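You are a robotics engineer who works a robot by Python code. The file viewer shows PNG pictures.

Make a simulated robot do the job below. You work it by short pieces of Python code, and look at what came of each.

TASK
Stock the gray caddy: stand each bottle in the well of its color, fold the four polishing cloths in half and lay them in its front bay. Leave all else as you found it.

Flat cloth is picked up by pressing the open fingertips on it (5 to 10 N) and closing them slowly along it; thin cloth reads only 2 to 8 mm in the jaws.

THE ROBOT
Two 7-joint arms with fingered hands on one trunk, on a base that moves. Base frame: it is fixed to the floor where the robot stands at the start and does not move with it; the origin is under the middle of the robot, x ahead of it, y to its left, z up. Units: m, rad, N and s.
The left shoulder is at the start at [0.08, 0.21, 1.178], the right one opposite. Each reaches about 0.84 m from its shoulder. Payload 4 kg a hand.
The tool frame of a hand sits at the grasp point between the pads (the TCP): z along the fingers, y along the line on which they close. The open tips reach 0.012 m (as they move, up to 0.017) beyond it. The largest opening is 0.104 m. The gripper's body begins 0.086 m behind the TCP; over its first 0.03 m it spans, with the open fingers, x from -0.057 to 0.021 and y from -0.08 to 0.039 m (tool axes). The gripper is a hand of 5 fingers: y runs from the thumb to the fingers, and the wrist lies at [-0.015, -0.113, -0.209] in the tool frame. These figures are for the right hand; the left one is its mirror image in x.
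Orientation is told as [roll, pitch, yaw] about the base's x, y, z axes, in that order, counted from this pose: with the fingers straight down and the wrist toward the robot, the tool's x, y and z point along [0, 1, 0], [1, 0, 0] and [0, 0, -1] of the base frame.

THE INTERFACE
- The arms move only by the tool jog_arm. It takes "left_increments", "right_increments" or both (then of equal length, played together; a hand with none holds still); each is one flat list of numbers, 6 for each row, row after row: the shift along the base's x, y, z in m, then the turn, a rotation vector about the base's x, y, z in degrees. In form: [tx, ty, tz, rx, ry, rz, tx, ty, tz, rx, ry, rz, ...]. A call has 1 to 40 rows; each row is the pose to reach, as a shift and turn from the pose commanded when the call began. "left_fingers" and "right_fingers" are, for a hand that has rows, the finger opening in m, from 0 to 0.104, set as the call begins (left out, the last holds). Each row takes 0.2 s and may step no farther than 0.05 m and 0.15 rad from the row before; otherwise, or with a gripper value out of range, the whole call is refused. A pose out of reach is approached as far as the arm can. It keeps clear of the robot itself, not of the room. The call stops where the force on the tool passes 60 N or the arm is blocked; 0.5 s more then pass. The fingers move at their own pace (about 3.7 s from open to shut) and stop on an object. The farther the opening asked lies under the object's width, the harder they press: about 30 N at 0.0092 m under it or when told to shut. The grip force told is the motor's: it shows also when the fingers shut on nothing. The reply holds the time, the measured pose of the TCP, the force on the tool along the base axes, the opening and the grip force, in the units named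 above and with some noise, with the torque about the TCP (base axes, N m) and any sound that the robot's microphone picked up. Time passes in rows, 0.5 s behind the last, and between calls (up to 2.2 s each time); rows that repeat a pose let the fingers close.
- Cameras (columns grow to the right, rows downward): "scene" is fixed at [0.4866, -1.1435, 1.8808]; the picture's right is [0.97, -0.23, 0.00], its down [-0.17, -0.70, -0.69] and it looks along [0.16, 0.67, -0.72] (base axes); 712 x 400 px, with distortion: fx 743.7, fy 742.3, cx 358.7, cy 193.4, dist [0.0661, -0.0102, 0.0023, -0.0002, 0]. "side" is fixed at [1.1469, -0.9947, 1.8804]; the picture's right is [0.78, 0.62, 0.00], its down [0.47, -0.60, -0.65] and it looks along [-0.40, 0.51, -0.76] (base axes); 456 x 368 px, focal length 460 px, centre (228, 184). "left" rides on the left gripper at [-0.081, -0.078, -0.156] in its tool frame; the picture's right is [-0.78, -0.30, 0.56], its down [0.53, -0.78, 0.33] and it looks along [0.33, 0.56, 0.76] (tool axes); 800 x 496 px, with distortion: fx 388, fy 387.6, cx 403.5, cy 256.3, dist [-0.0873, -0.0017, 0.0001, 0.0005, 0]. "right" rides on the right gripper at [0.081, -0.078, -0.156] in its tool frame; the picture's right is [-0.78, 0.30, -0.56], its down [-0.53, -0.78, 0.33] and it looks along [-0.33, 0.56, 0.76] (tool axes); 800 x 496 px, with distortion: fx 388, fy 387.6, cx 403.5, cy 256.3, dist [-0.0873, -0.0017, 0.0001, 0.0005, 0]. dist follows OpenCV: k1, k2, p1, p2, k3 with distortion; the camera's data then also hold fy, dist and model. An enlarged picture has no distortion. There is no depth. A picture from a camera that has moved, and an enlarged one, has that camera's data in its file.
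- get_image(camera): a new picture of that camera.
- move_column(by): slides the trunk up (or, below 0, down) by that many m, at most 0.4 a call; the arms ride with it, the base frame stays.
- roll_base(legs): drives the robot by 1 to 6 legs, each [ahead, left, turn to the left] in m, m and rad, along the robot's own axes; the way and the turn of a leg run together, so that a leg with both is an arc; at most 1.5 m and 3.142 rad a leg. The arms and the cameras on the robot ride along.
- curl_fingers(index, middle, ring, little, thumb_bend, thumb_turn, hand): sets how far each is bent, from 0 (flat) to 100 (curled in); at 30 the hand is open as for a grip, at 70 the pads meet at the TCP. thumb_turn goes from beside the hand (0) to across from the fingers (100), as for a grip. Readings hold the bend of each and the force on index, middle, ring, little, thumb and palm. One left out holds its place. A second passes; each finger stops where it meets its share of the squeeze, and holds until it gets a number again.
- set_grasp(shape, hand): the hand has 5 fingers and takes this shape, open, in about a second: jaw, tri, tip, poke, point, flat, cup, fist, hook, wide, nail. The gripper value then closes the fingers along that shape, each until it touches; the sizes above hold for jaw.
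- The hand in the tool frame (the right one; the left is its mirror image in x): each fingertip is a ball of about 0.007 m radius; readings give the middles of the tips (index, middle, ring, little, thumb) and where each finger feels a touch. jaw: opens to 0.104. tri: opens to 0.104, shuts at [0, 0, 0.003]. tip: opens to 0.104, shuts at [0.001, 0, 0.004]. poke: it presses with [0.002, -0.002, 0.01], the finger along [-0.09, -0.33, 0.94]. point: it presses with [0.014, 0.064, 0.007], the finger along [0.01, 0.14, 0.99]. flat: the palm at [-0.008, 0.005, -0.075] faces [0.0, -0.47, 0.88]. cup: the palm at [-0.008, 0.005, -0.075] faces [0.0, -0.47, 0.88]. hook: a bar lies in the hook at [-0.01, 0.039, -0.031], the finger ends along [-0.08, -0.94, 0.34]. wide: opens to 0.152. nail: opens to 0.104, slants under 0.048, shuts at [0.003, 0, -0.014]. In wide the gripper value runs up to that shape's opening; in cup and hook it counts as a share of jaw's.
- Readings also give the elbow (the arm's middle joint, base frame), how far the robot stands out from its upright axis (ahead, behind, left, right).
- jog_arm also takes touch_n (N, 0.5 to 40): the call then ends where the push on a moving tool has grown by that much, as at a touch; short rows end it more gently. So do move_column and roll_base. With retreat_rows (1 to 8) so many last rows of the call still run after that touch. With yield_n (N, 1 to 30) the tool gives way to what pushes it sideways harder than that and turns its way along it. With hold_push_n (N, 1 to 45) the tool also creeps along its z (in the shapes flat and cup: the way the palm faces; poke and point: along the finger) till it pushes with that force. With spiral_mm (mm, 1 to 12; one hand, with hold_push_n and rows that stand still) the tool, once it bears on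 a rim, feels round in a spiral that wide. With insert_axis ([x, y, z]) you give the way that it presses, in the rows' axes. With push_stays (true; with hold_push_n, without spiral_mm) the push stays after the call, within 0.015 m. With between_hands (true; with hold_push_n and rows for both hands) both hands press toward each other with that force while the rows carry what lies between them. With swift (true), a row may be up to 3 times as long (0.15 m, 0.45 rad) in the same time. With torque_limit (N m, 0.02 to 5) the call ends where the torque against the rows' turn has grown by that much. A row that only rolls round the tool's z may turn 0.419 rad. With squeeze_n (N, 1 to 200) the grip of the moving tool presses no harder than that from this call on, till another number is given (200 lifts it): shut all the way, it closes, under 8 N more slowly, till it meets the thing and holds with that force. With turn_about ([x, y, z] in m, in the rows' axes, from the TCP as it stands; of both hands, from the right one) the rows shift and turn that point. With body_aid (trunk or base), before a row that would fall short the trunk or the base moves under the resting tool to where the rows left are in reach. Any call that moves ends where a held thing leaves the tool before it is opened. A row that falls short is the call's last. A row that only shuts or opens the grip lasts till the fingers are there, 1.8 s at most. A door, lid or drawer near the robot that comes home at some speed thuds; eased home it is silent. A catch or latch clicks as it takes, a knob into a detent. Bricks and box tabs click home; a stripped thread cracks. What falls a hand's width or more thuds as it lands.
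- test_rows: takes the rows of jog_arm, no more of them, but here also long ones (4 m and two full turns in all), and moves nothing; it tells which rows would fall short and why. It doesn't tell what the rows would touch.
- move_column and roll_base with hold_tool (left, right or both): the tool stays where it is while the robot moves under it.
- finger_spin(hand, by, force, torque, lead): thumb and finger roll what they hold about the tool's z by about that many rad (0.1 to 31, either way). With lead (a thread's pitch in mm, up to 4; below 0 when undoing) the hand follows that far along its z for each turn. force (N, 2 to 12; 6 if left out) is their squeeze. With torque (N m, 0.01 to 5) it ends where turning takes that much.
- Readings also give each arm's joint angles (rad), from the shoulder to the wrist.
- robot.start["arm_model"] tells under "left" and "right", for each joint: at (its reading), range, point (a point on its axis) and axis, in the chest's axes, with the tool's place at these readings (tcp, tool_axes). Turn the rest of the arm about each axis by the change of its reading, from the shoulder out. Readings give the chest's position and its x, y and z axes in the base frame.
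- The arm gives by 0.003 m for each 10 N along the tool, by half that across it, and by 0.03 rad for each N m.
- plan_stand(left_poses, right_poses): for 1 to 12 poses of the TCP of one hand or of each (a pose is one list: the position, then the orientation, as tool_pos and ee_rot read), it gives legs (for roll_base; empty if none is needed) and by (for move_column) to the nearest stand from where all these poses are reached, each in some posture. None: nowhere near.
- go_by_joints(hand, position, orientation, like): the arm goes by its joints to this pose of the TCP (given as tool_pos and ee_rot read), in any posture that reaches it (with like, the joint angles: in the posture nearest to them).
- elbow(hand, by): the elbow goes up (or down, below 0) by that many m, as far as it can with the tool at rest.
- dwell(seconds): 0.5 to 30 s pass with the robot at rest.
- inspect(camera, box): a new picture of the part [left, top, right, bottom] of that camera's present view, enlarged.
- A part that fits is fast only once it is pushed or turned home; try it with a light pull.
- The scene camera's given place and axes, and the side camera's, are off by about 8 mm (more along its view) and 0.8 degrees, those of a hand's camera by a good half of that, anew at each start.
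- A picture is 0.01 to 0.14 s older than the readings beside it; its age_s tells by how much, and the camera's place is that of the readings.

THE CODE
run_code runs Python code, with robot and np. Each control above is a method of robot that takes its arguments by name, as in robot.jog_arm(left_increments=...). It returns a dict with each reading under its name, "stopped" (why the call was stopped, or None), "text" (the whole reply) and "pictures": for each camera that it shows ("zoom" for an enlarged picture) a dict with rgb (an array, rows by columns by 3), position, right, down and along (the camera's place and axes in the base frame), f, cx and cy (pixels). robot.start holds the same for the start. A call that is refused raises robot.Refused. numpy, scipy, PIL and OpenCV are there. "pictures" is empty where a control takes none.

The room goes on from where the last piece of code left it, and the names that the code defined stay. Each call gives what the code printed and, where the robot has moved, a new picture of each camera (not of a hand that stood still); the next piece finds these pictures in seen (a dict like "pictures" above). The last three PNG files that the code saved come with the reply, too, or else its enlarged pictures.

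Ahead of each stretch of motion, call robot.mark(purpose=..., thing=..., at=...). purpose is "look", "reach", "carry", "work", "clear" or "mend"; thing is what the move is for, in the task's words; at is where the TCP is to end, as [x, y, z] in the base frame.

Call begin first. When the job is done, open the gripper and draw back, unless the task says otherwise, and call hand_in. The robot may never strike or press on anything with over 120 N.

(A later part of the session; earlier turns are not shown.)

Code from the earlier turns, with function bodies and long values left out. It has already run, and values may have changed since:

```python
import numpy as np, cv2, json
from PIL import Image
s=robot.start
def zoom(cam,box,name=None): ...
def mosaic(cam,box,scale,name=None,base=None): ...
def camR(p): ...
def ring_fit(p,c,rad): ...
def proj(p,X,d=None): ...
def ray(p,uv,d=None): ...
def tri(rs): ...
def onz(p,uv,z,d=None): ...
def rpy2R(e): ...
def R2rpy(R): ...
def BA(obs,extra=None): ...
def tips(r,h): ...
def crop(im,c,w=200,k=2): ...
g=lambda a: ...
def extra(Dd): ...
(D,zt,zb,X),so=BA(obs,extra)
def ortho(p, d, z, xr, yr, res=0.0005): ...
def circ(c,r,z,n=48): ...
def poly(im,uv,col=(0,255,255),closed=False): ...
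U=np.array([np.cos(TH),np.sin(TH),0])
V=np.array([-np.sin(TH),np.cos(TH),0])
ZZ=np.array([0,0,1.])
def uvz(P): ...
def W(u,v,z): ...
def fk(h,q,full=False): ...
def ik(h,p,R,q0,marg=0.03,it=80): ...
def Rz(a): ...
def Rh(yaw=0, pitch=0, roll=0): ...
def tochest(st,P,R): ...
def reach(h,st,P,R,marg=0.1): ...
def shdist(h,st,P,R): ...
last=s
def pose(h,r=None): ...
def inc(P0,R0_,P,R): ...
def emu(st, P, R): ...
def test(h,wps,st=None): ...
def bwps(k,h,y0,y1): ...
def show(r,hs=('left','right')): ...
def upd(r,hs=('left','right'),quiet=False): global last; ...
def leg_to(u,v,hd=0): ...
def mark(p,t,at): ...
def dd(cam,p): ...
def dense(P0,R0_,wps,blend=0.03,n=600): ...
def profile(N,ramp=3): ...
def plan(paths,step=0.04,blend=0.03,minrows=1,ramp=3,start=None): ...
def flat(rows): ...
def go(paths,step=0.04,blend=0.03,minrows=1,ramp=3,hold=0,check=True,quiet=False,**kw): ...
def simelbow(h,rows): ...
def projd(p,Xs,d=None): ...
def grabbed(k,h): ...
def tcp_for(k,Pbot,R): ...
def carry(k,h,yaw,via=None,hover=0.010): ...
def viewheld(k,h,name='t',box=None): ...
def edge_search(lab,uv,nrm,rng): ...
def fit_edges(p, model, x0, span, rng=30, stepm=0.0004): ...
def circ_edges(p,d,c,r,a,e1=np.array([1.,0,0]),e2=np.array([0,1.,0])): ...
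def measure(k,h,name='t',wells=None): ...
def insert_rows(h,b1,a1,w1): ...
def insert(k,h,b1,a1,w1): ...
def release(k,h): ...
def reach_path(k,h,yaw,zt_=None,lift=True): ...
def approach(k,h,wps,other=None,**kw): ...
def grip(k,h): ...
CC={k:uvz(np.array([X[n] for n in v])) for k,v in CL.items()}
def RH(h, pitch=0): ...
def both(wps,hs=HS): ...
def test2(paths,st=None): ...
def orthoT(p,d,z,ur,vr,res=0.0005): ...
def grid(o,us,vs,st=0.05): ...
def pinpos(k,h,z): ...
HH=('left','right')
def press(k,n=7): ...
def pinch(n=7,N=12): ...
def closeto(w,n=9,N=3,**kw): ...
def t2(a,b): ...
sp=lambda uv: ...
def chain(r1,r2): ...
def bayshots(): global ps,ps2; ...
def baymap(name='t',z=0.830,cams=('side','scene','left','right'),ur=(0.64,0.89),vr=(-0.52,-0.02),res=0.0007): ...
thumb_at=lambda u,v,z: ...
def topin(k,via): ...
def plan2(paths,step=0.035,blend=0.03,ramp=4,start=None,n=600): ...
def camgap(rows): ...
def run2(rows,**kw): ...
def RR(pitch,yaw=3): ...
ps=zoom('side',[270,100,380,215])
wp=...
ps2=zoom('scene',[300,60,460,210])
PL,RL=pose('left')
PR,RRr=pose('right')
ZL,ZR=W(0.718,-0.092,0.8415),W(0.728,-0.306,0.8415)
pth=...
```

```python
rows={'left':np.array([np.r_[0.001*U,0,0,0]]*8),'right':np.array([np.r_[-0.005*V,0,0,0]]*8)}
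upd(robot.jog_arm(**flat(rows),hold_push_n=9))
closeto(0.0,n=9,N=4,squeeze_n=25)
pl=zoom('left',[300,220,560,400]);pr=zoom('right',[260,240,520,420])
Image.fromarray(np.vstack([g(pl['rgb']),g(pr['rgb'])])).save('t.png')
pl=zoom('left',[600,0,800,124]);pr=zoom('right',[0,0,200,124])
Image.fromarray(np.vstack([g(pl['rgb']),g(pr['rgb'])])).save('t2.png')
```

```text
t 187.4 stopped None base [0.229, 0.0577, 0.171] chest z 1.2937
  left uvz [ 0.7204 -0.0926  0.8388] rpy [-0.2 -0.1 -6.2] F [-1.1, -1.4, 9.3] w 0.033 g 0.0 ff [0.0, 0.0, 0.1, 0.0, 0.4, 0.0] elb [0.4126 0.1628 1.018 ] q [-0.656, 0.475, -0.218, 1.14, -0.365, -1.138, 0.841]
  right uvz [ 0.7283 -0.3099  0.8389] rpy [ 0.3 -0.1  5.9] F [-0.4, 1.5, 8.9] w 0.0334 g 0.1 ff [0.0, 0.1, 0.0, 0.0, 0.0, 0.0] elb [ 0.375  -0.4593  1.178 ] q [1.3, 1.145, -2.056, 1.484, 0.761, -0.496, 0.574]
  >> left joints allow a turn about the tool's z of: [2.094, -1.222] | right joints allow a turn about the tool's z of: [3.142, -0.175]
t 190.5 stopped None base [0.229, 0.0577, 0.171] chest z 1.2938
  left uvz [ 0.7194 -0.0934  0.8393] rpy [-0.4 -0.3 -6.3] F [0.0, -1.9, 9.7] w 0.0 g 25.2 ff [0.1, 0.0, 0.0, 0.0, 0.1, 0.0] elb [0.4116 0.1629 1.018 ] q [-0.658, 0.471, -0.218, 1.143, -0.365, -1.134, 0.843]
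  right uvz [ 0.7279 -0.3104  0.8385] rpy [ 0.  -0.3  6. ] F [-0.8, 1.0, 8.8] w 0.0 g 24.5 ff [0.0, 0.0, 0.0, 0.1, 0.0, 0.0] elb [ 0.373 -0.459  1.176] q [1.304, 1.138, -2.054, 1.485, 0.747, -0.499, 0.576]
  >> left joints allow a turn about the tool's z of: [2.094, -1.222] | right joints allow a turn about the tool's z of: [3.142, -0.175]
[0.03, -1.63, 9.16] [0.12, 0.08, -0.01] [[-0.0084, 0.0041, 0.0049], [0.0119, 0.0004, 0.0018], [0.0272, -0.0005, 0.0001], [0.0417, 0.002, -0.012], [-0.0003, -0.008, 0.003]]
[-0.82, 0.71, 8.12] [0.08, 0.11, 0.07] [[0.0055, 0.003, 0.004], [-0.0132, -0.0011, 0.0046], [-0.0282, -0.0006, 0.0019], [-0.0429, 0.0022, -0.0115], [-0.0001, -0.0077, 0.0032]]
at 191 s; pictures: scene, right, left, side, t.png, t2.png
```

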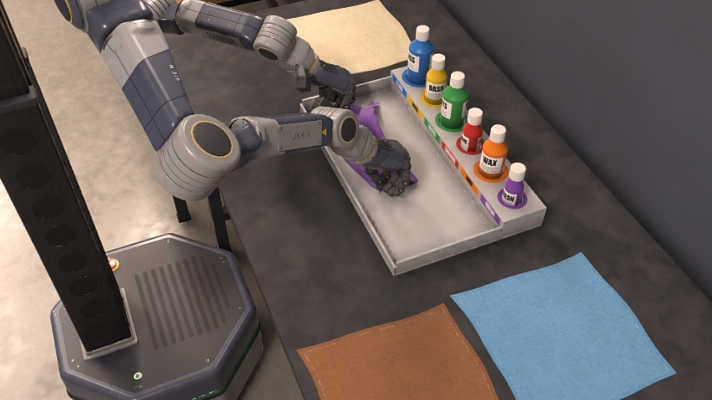

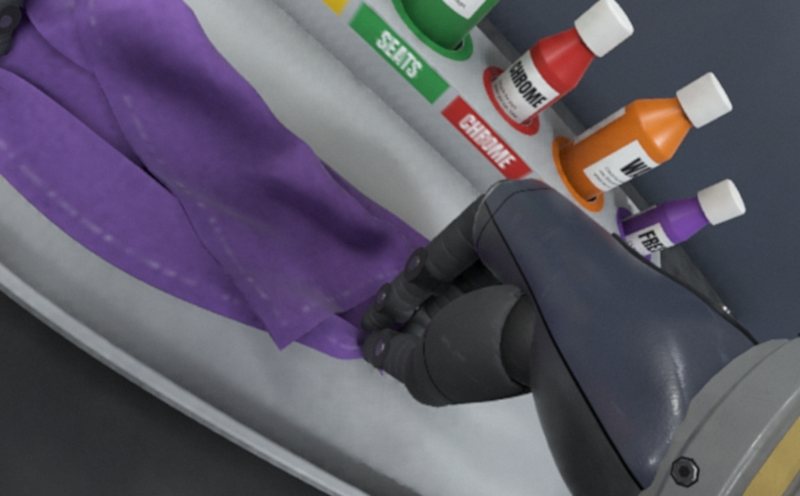

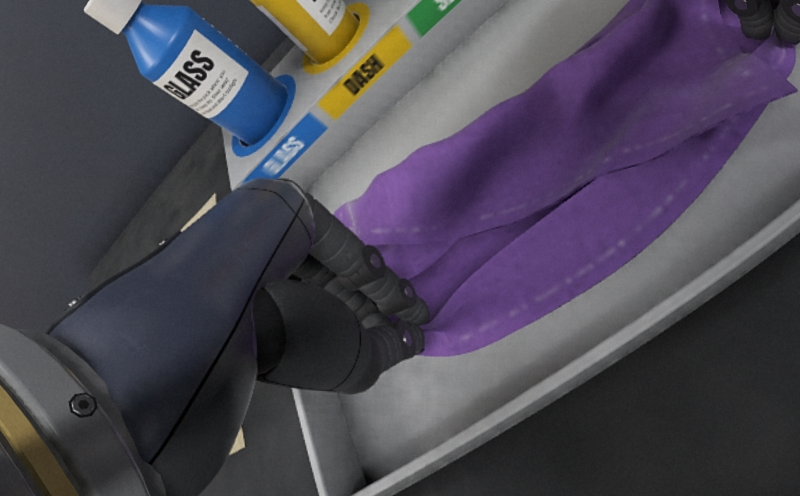

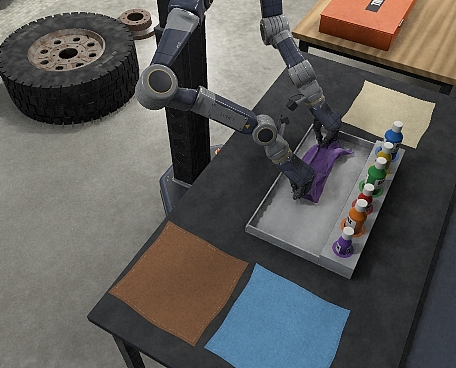

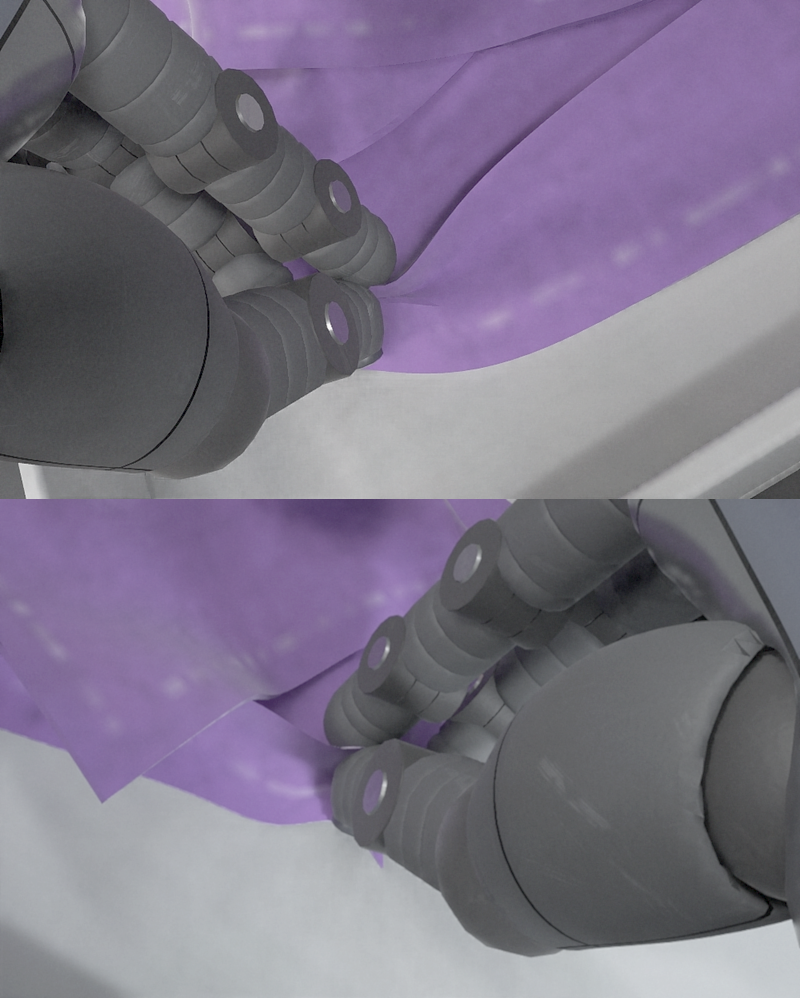

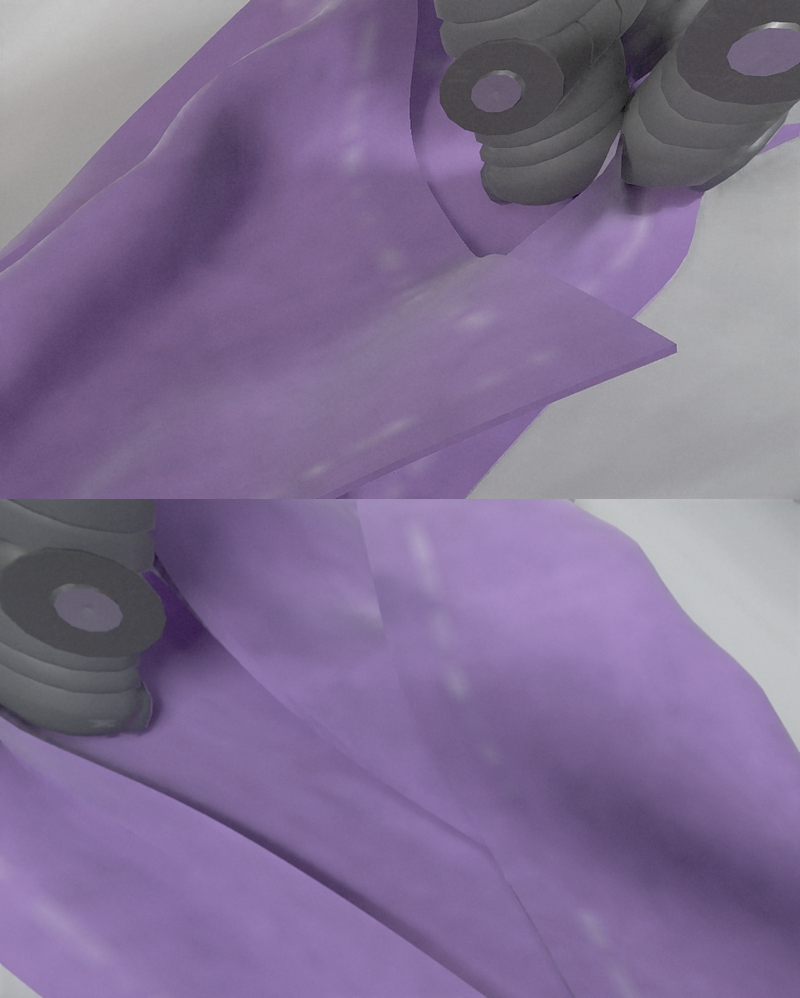

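```python
HSP=0.1085
def both2(wps,hs): return {h:[(W(u,v+sg*hs,z),RH(h,pt)) for u,v,z,pt in wps] for h,sg in(('left',1),('right',-1))}
mark('mend','purple polishing cloth',W(0.72,-0.31,1.10))
rows=plan2(both2([(0.726,-0.202,0.90,0),(0.745,-0.202,1.0,4),(0.72,-0.202,1.10,10)],HSP),0.025,0.03,ramp=3)
run2(rows)
ps=zoom('side',[240,50,400,230]);Image.fromarray(g(ps['rgb'])).resize((912,736)).save('t3.png')
```

```text
rows 13 camera gap 0.072
t 193.6 stopped None base [0.229, 0.0577, 0.171] chest z 1.2923
  left uvz [ 0.7196 -0.0922  1.0932] rpy [ 1.3 -9.7 -5.9] F [0.4, -1.6, -1.2] w 0.0 g 24.9 ff [0.1, 0.0, 0.1, 0.0, 0.0, 0.0] elb [0.4683 0.1131 1.062 ] q [-0.688, 0.763, -0.243, 1.588, -0.408, -1.724, 0.609]
  right uvz [ 0.7197 -0.3117  1.0959] rpy [-0.8 -9.7  5.9] F [0.6, 2.2, -0.2] w 0.0 g 25.2 ff [0.0, 0.1, 0.0, 0.0, 0.0, 0.1] elb [ 0.3146 -0.488   1.321 ] q [1.515, 1.66, -1.662, 1.981, 1.192, -0.717, 0.572]
  >> left joints allow a turn about the tool's z of: [2.967, -1.92] | right joints allow a turn about the tool's z of: [2.443, -3.316]
at 194 s; pictures: scene, right, left, side, t3.png
```

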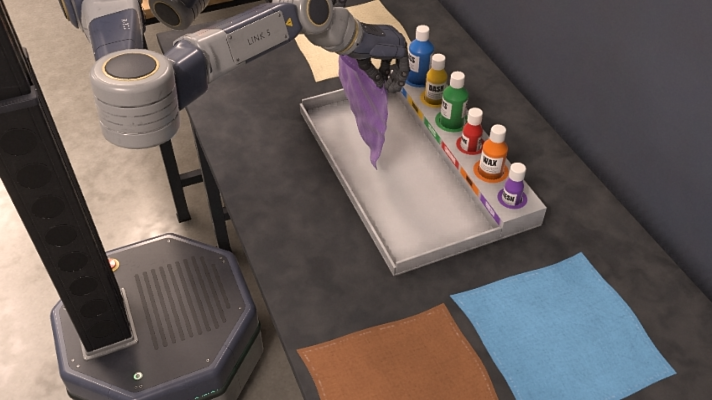

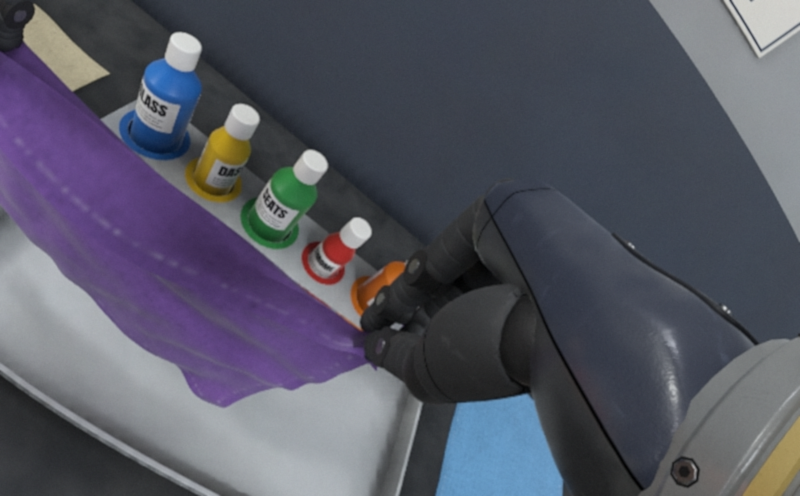

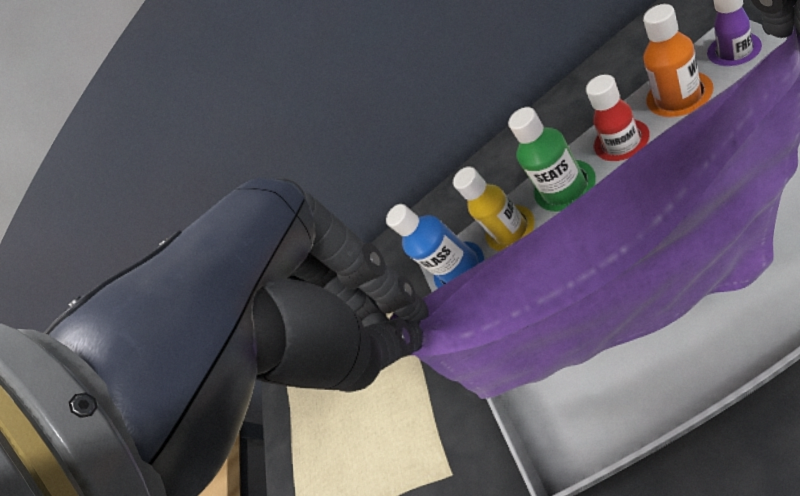

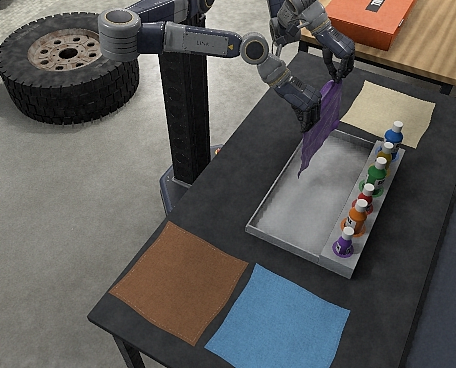

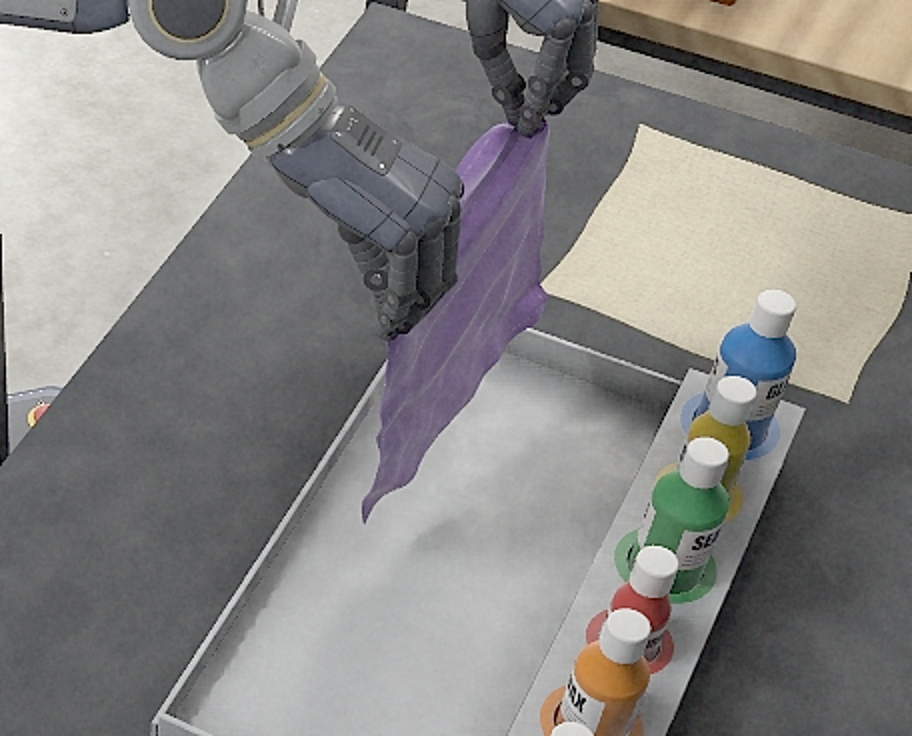

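```python
ps2=zoom('scene',[290,10,450,190]);Image.fromarray(g(ps2['rgb'])).resize((1424,796)).save('t2.png')
Ml=mosaic('left',[380,0,800,440],1.6);Mr=mosaic('right',[0,0,420,440],1.6)
Image.fromarray(g(Ml['rgb'])).save('a.png');Image.fromarray(g(Mr['rgb'])).save('b.png')
print(uvz(tri([ray(ps,sp((365,522)),D['side']),ray(s['pictures']['scene'],(377,169),D['scene'])])))
```

```text
[ 0.7163 -0.2987  0.8744]
at 197 s; pictures: t2.png, a.png, b.png
```

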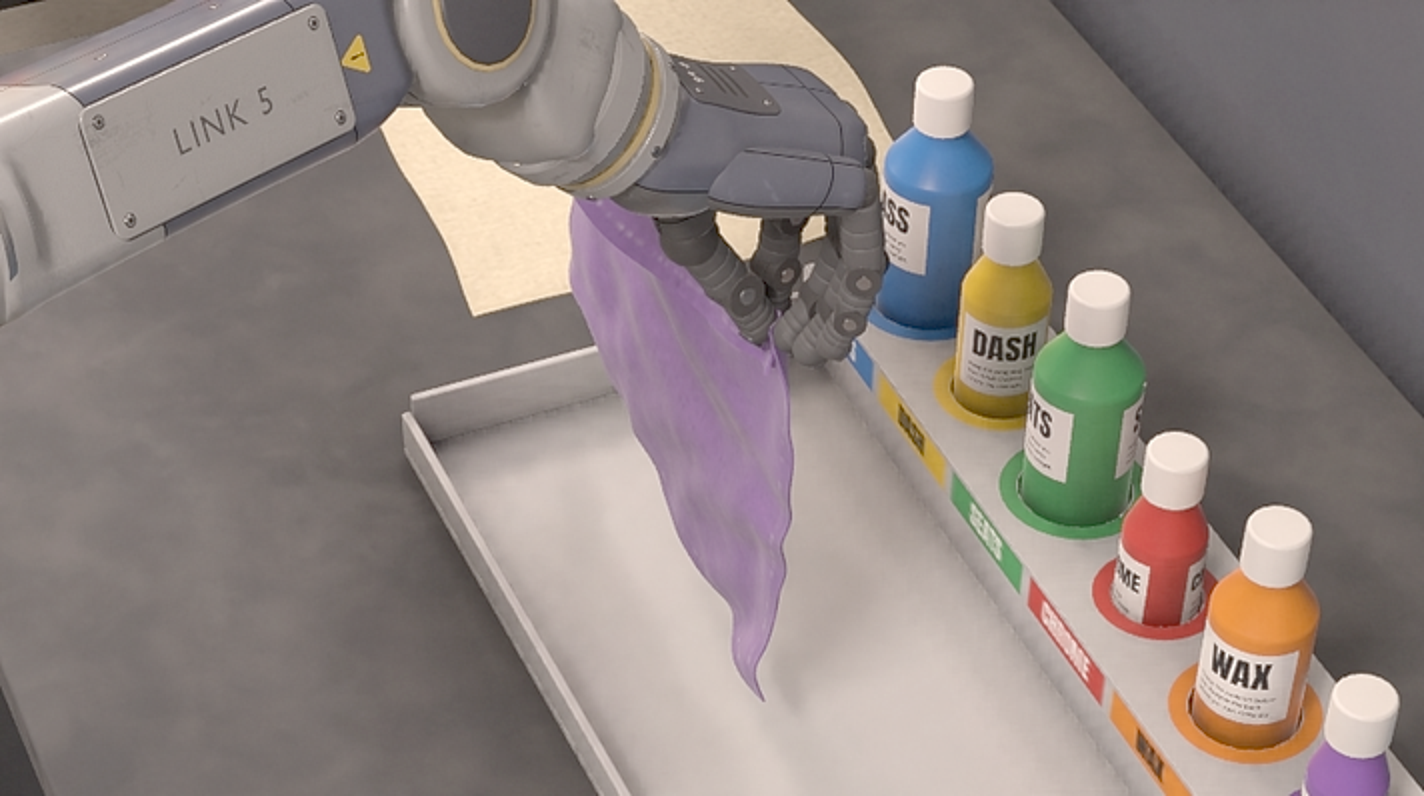

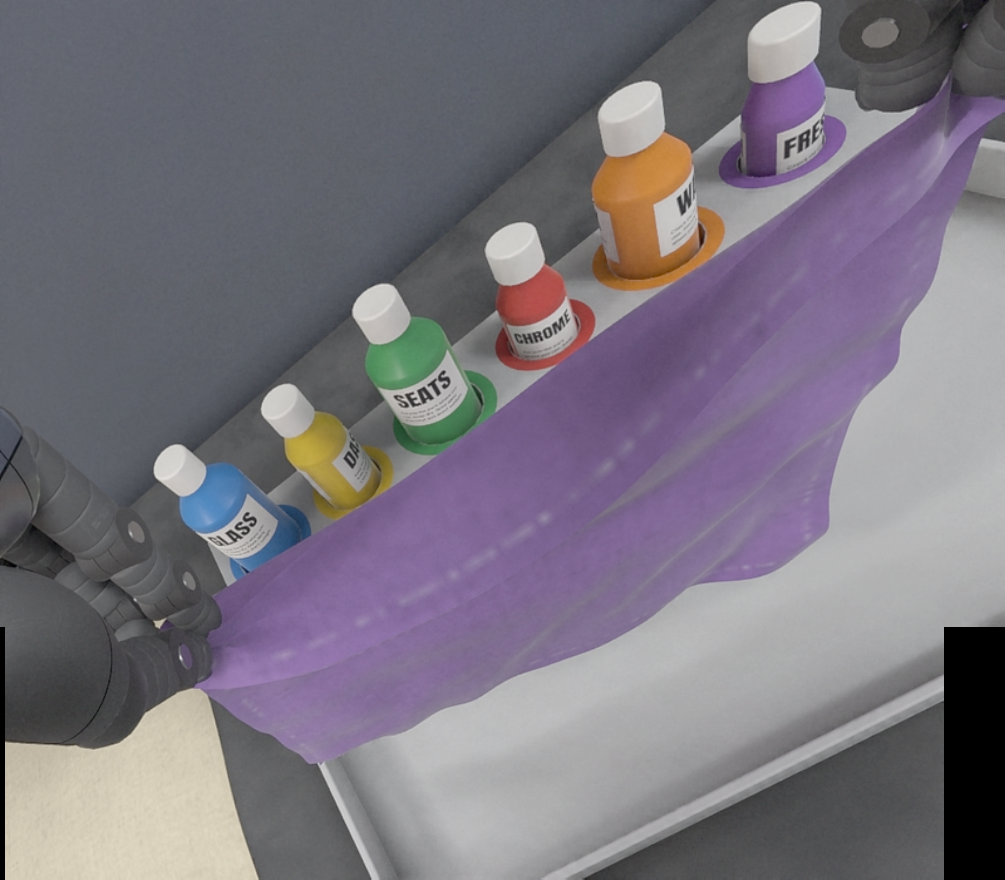

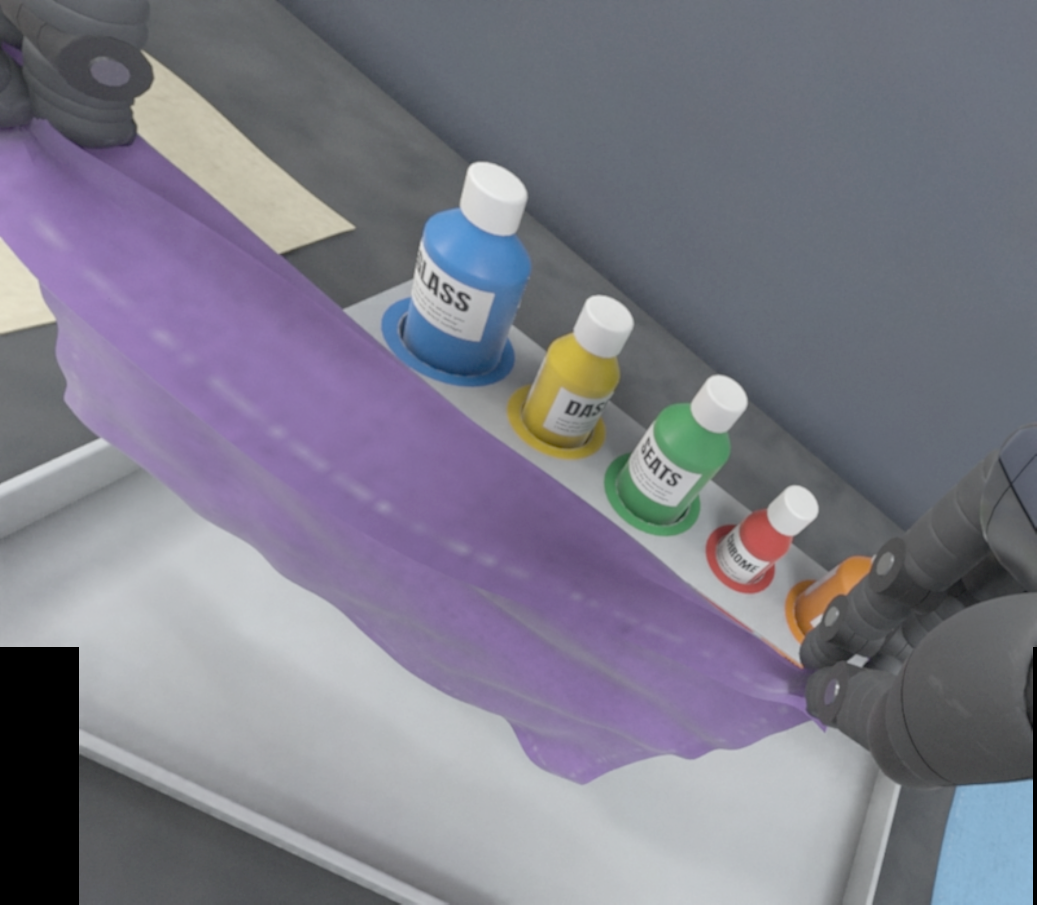

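```python
mark('mend','purple polishing cloth',W(0.50,0.073,0.836))
s1=both2([(0.715,-0.16,1.108,10),(0.708,0.15,1.108,10),(0.706,0.18,1.07,10)],HSP)
s2=both2([(0.698,0.18,1.04,10),(0.61,0.18,0.968,8),(0.535,0.18,0.905,4),(0.488,0.18,0.872,0),(0.492,0.18,0.85,0),(0.499,0.18,0.837,0)],HSP)
r1=plan2(s1,0.035,0.03,ramp=3);r2=plan2(s2,0.02,0.015,ramp=2,start={h:s1[h][-1] for h in HH})
rows=chain(r1,r2)
simelbow('left',{'left':rows['left'][::3]})
run2(rows)
def tablemap(k,name='t',cams=('side','scene','left','right'),z=0.824):
    m=CC[k].mean(0);out=[]
    for c in cams:
        if c in('side','scene'):
            b=s['pictures'][c];uv=projd(b,np.array([W(m[0]+a,m[1]+e,z) for a in(-.17,.17) for e in(-.17,.17)]),D[c]);H_,W_=b['rgb'].shape[:2]
            p=mosaic(c,[max(0,uv[:,0].min()),max(0,uv[:,1].min()),min(W_,uv[:,0].max()),min(H_,uv[:,1].max())],3.5)
        else: p=robot.get_image(camera=c)['pictures'][c]
        o,us,vs=orthoT(p,dd(c,p),z,(m[0]-0.17,m[0]+0.17),(m[1]-0.17,m[1]+0.17),0.0006);out.append(grid(g(o),us,vs))
    Image.fromarray(np.vstack([np.hstack(out[i:i+2]) for i in range(0,len(out),2)])).save(name+'.png')
tablemap('purple')
```

```text
[ 0.7185 -0.0821  1.0968] [0.4682 0.1159 1.0612] [-0.67  0.76 -0.24  1.61 -0.4  -1.73  0.59] 0.0001
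[0.7138 0.0037 1.108 ] [0.4603 0.1522 1.0417] [-0.52  0.65 -0.19  1.87 -0.34 -1.8   0.4 ] 0.0
[0.7115 0.1037 1.108 ] [0.4461 0.19   1.0253] [-0.32  0.54 -0.08  2.08 -0.19 -1.82  0.16] 0.0
[0.7092 0.2036 1.108 ] [0.4413 0.2194 1.0202] [-0.08  0.5   0.09  2.16  0.03 -1.84 -0.1 ] 0.0
[0.7065 0.2816 1.0787] [0.4179 0.238  1.0103] [ 0.1   0.42  0.22  2.12  0.23 -1.76 -0.33] 0.0
[0.6971 0.2885 1.042 ] [0.3764 0.2336 0.9983] [ 0.11  0.27  0.25  2.12  0.27 -1.62 -0.37] 0.0
[0.6531 0.2885 1.0032] [0.3056 0.2246 0.9921] [ 0.12  0.03  0.28  2.2   0.34 -1.5  -0.41] 0.0002
[0.6075 0.2885 0.9659] [0.2317 0.2127 1.0041] [ 0.15 -0.22  0.31  2.26  0.43 -1.34 -0.48] 0.0
[0.5624 0.2885 0.9281] [0.1713 0.1995 1.0302] [ 0.17 -0.45  0.32  2.26  0.51 -1.18 -0.56] 0.0001
[0.5161 0.2885 0.8918] [0.1265 0.1867 1.0622] [ 0.2  -0.64  0.33  2.23  0.59 -1.05 -0.66] 0.0001
[0.4947 0.2885 0.8458] [0.1133 0.1844 1.0742] [ 0.2  -0.69  0.31  2.11  0.62 -0.92 -0.74] 0.0001
rows 32 camera gap 0.072
t 203.9 stopped None base [0.229, 0.0577, 0.171] chest z 1.2946
  left uvz [0.4989 0.2896 0.8374] rpy [ 0.  0. -6.] F [1.6, -2.5, -0.3] w 0.0 g 24.7 ff [0.0, 0.1, 0.0, 0.0, 0.1, 0.0] elb [0.1182 0.1844 1.073 ] q [0.204, -0.675, 0.297, 2.072, 0.618, -0.902, -0.756]
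  right uvz [0.4993 0.0727 0.8383] rpy [-0.3 -0.3  6. ] F [1.3, -1.7, 5.2] w 0.0 g 25.3 ff [0.0, 0.0, 0.0, 0.0, 0.0, 0.1] elb [ 0.5732 -0.1694  1.139 ] q [-0.133, 0.988, -2.166, 1.773, 0.29, -1.599, 2.218]
  >> left joints allow a turn about the tool's z of: [2.967, -0.175] | right joints allow a turn about the tool's z of: [1.222, -6.283]
at 204 s; pictures: scene, right, left, side, t.png
```

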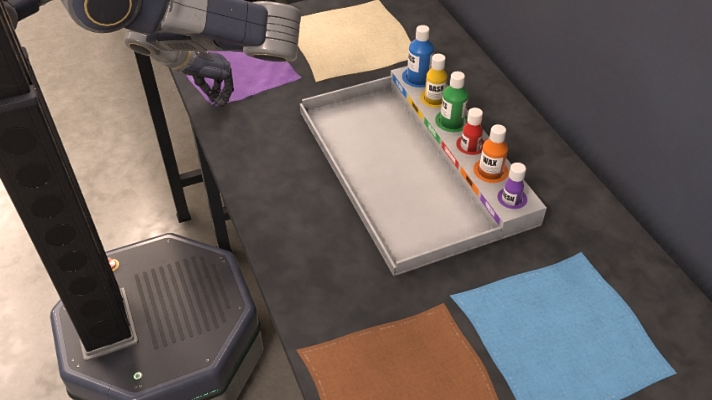

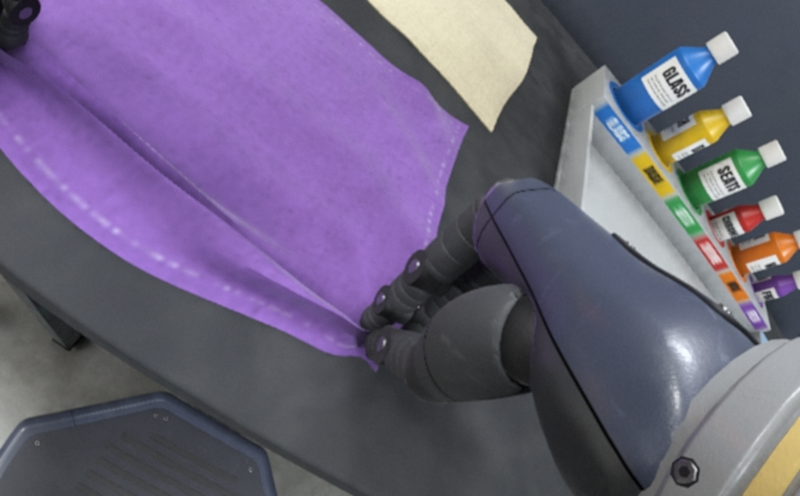

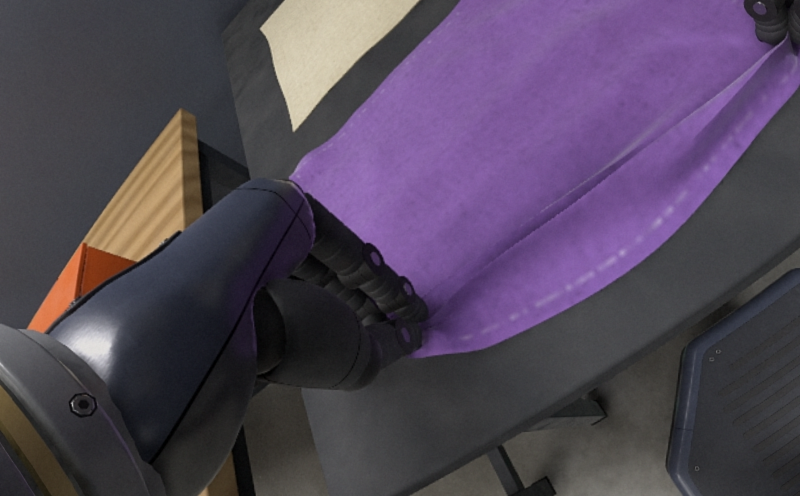

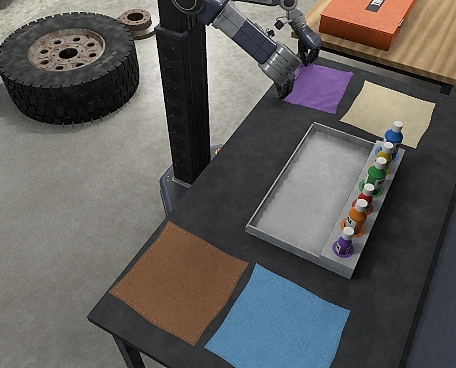

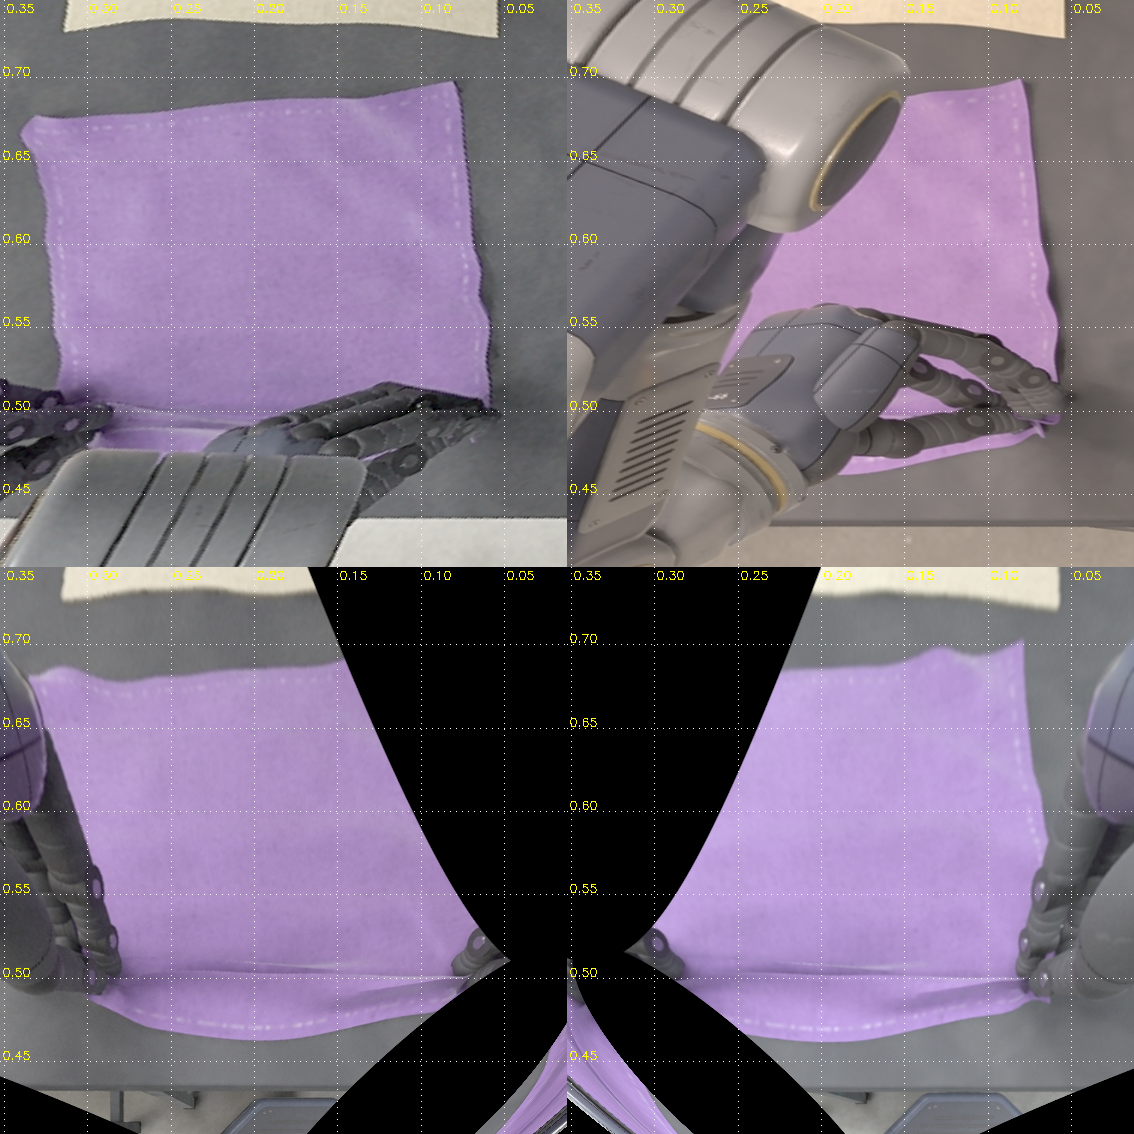

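```python
a=np.r_[np.linspace(0.002,0.018,11)]
rows={h:np.array([np.r_[-0.003*ZZ*f,0,0,0] for f in(0.6,1,1,1)]) for h in HH}
upd(robot.jog_arm(**flat(rows),hold_push_n=6))
rows={h:np.array([np.r_[-x*U,0,0,0] for x in a]) for h in HH}
upd(robot.jog_arm(**flat(rows),hold_push_n=6,left_fingers=0.058,right_fingers=0.052))
for h in HH: print(uvz(tips(last,h)))
tablemap('purple')
```

```text
t 204.9 stopped None base [0.229, 0.0577, 0.171] chest z 1.2946
  left uvz [0.4991 0.2901 0.8347] rpy [ 0.1 -0.1 -5.9] F [-0.6, 0.5, 5.3] w 0.0 g 24.8 ff [0.0, 0.0, 0.0, 0.0, 0.0, 0.0] elb [0.1182 0.1844 1.072 ] q [0.202, -0.675, 0.295, 2.061, 0.618, -0.89, -0.761]
  right uvz [0.5003 0.073  0.8368] rpy [-0.2 -0.4  6. ] F [1.3, -1.5, 6.3] w 0.0 g 24.5 ff [0.0, 0.1, 0.0, 0.0, 0.0, 0.0] elb [ 0.5731 -0.1704  1.138 ] q [-0.131, 0.986, -2.168, 1.766, 0.286, -1.593, 2.217]
  >> left joints allow a turn about the tool's z of: [2.967, -0.175] | right joints allow a turn about the tool's z of: [1.222, -6.283]
t 207.6 stopped None base [0.229, 0.0577, 0.171] chest z 1.2945
  left uvz [0.4834 0.2902 0.8322] rpy [ 0.2 -0.6 -6. ] F [4.2, -1.3, 4.9] w 0.0568 g 0.0 ff [0.0, 0.0, 0.0, 0.0, 0.6, 0.1] elb [0.1037 0.1827 1.087 ] q [0.197, -0.744, 0.314, 2.065, 0.688, -0.838, -0.817]
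  right uvz [0.484  0.0732 0.8323] rpy [-0.3 -0.8  6. ] F [3.3, -0.6, 5.5] w 0.052 g 0.0 ff [0.1, 0.1, 0.0, 0.0, 1.5, 0.0] elb [ 0.5651 -0.163   1.128 ] q [-0.164, 0.942, -2.169, 1.765, 0.258, -1.635, 2.244]
  >> left joints allow a turn about the tool's z of: [3.316, -0.175] | right joints allow a turn about the tool's z of: [1.222, -6.283]
[[0.5182 0.2803 0.8282]
 [0.5176 0.2979 0.8287]
 [0.524  0.3131 0.8328]
 [0.5262 0.3277 0.8451]
 [0.4469 0.2932 0.8286]]
[[0.5164 0.0828 0.8286]
 [0.5196 0.0661 0.8286]
 [0.5205 0.0483 0.833 ]
 [0.5246 0.034  0.8453]
 [0.4514 0.0697 0.8289]]
at 208 s; pictures: scene, right, left, side, t.png
```

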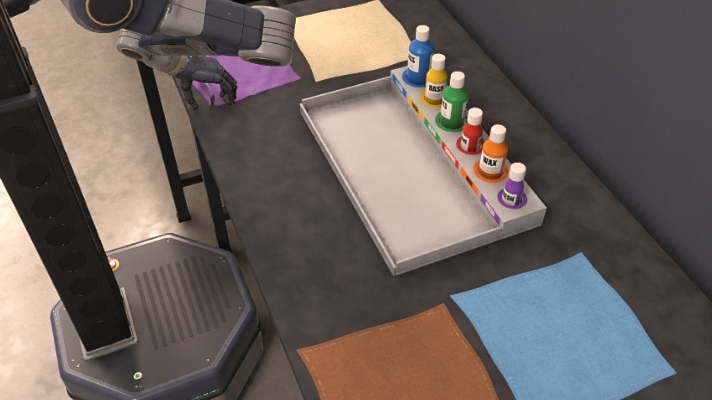

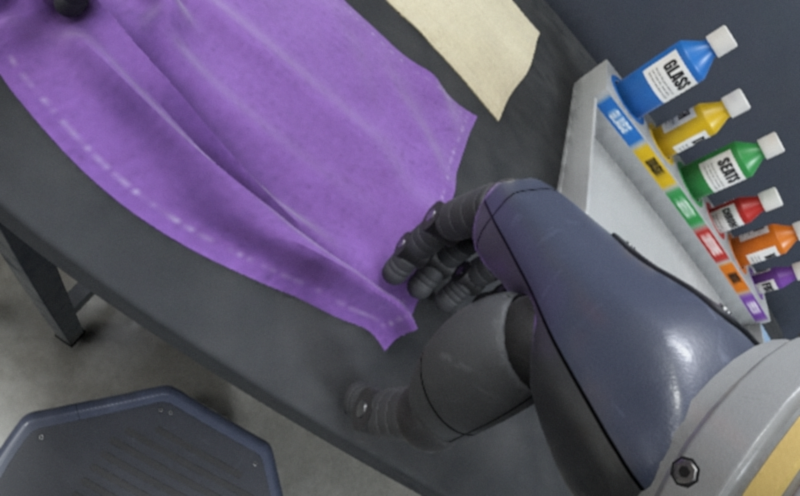

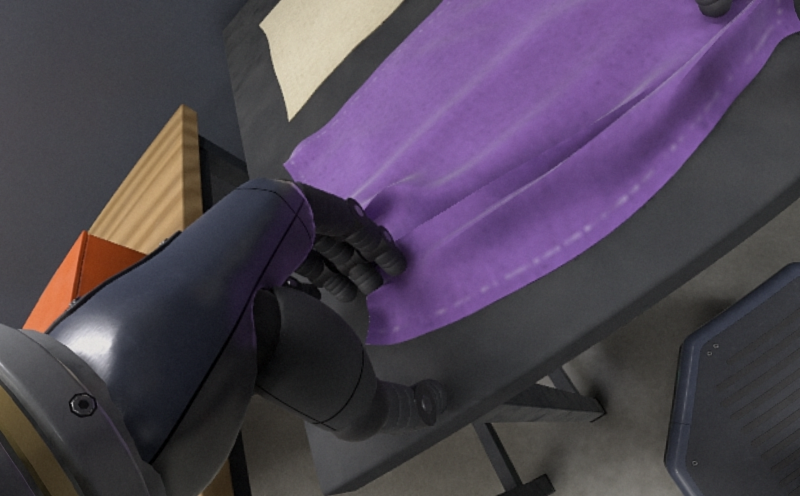

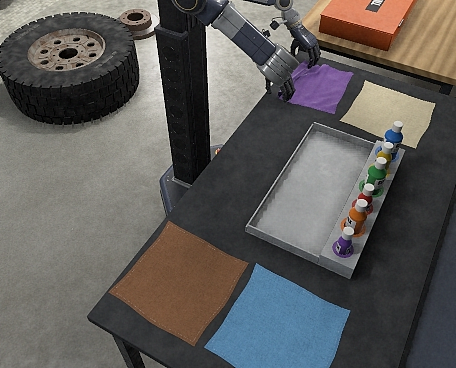

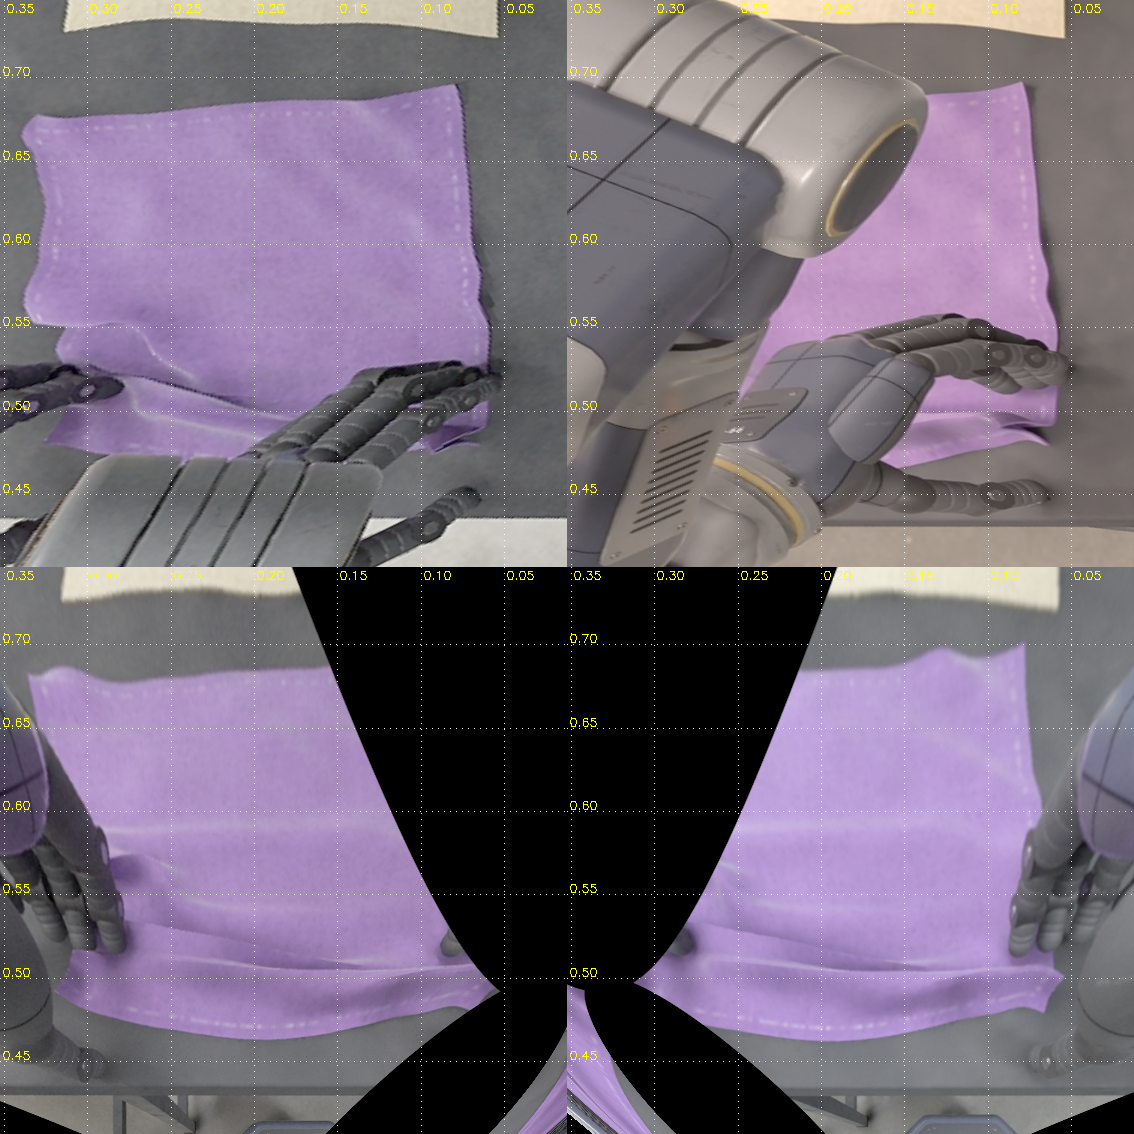

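```python
pth={}
for h,(u,v) in(('left',(0.488,0.292)),('right',(0.486,0.080))):
    P,R=pose(h);R1=RH(h,12);th=np.array(last[h+'_fingertips'][4]);T=W(u,v,0.8335)-R1@th
    pth[h]=[(P+0.022*ZZ,R),(T+0.018*ZZ,R1),(T,R1)]
run2(plan2(pth,0.02,0.012,ramp=2))
upd(robot.jog_arm(left_increments=[0]*6*4,right_increments=[0]*6*4,hold_push_n=6))
for h in HH: print(uvz(tips(last,h))[4])
rows={h:np.array([np.r_[-x*U,0,0,0] for x in np.linspace(0.005,0.043,8)]) for h in HH}
upd(robot.jog_arm(**flat(rows),hold_push_n=5))
for h in HH: print(uvz(tips(last,h))[4])
tablemap('purple')
```

```text
rows 6 camera gap 0.061
t 209.9 stopped None base [0.229, 0.0577, 0.171] chest z 1.2945
  left uvz [0.5207 0.288  0.8406] rpy [  1.1 -11.2  -6.2] F [-0.5, -0.6, -1.1] w 0.0586 g 0.1 ff [0.1, 0.0, 0.0, 0.1, 0.0, 0.0] elb [0.1022 0.1921 1.086 ] q [0.152, -0.74, 0.307, 2.011, 0.89, -0.646, -0.969]
  right uvz [0.5144 0.0822 0.8397] rpy [ -1.3 -11.1   6.2] F [0.3, 0.5, -0.7] w 0.0522 g 0.0 ff [0.0, 0.1, 0.0, 0.0, 0.0, 0.0] elb [ 0.5633 -0.1435  1.129 ] q [-0.241, 0.949, -2.189, 1.696, 0.164, -1.724, 2.281]
  >> left joints allow a turn about the tool's z of: [3.665, -0.175] | right joints allow a turn about the tool's z of: [1.047, -1.92]
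t 210.9 stopped None base [0.2289, 0.0577, 0.171] chest z 1.2947
  left uvz [0.5204 0.2876 0.8393] rpy [  1.2 -10.9  -6.2] F [-1.1, -1.7, 7.6] w 0.0582 g 0.0 ff [0.0, 0.0, 0.0, 0.1, 0.9, 0.0] elb [0.1032 0.1919 1.085 ] q [0.154, -0.735, 0.304, 2.005, 0.876, -0.648, -0.96]
  right uvz [0.5141 0.0826 0.8381] rpy [ -1.1 -10.8   6.3] F [-0.9, -0.9, 6.5] w 0.052 g 0.1 ff [0.0, 0.1, 0.1, 0.1, 7.2, 0.2] elb [ 0.5631 -0.1445  1.129 ] q [-0.237, 0.948, -2.187, 1.689, 0.164, -1.712, 2.279]
  >> left joints allow a turn about the tool's z of: [3.665, -0.175] | right joints allow a turn about the tool's z of: [1.047, -1.92]
[0.4852 0.2906 0.8292]
[0.4821 0.0788 0.8288]
t 213.0 stopped None base [0.229, 0.0577, 0.171] chest z 1.2947
  left uvz [0.4829 0.2874 0.8392] rpy [  1.3 -11.4  -6.2] F [8.9, -1.5, 11.8] w 0.0637 g 0.0 ff [0.1, 0.0, 0.0, 0.0, 0.7, 0.0] elb [0.071  0.1992 1.122 ] q [0.101, -0.894, 0.34, 2.021, 1.093, -0.543, -1.122]
  right uvz [0.4762 0.0826 0.8389] rpy [ -1.  -11.1   5.9] F [6.5, -0.9, 14.1] w 0.0541 g 0.1 ff [0.0, 0.0, 0.0, 0.1, 13.0, 0.0] elb [ 0.545  -0.1314  1.108 ] q [-0.312, 0.862, -2.155, 1.702, 0.127, -1.826, 2.309]
  >> left joints allow a turn about the tool's z of: [4.014, -0.175] | right joints allow a turn about the tool's z of: [0.873, -1.92]
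[0.4481 0.2916 0.8298]
[0.4445 0.0789 0.8288]
at 213 s; pictures: scene, right, left, side, t.png
```

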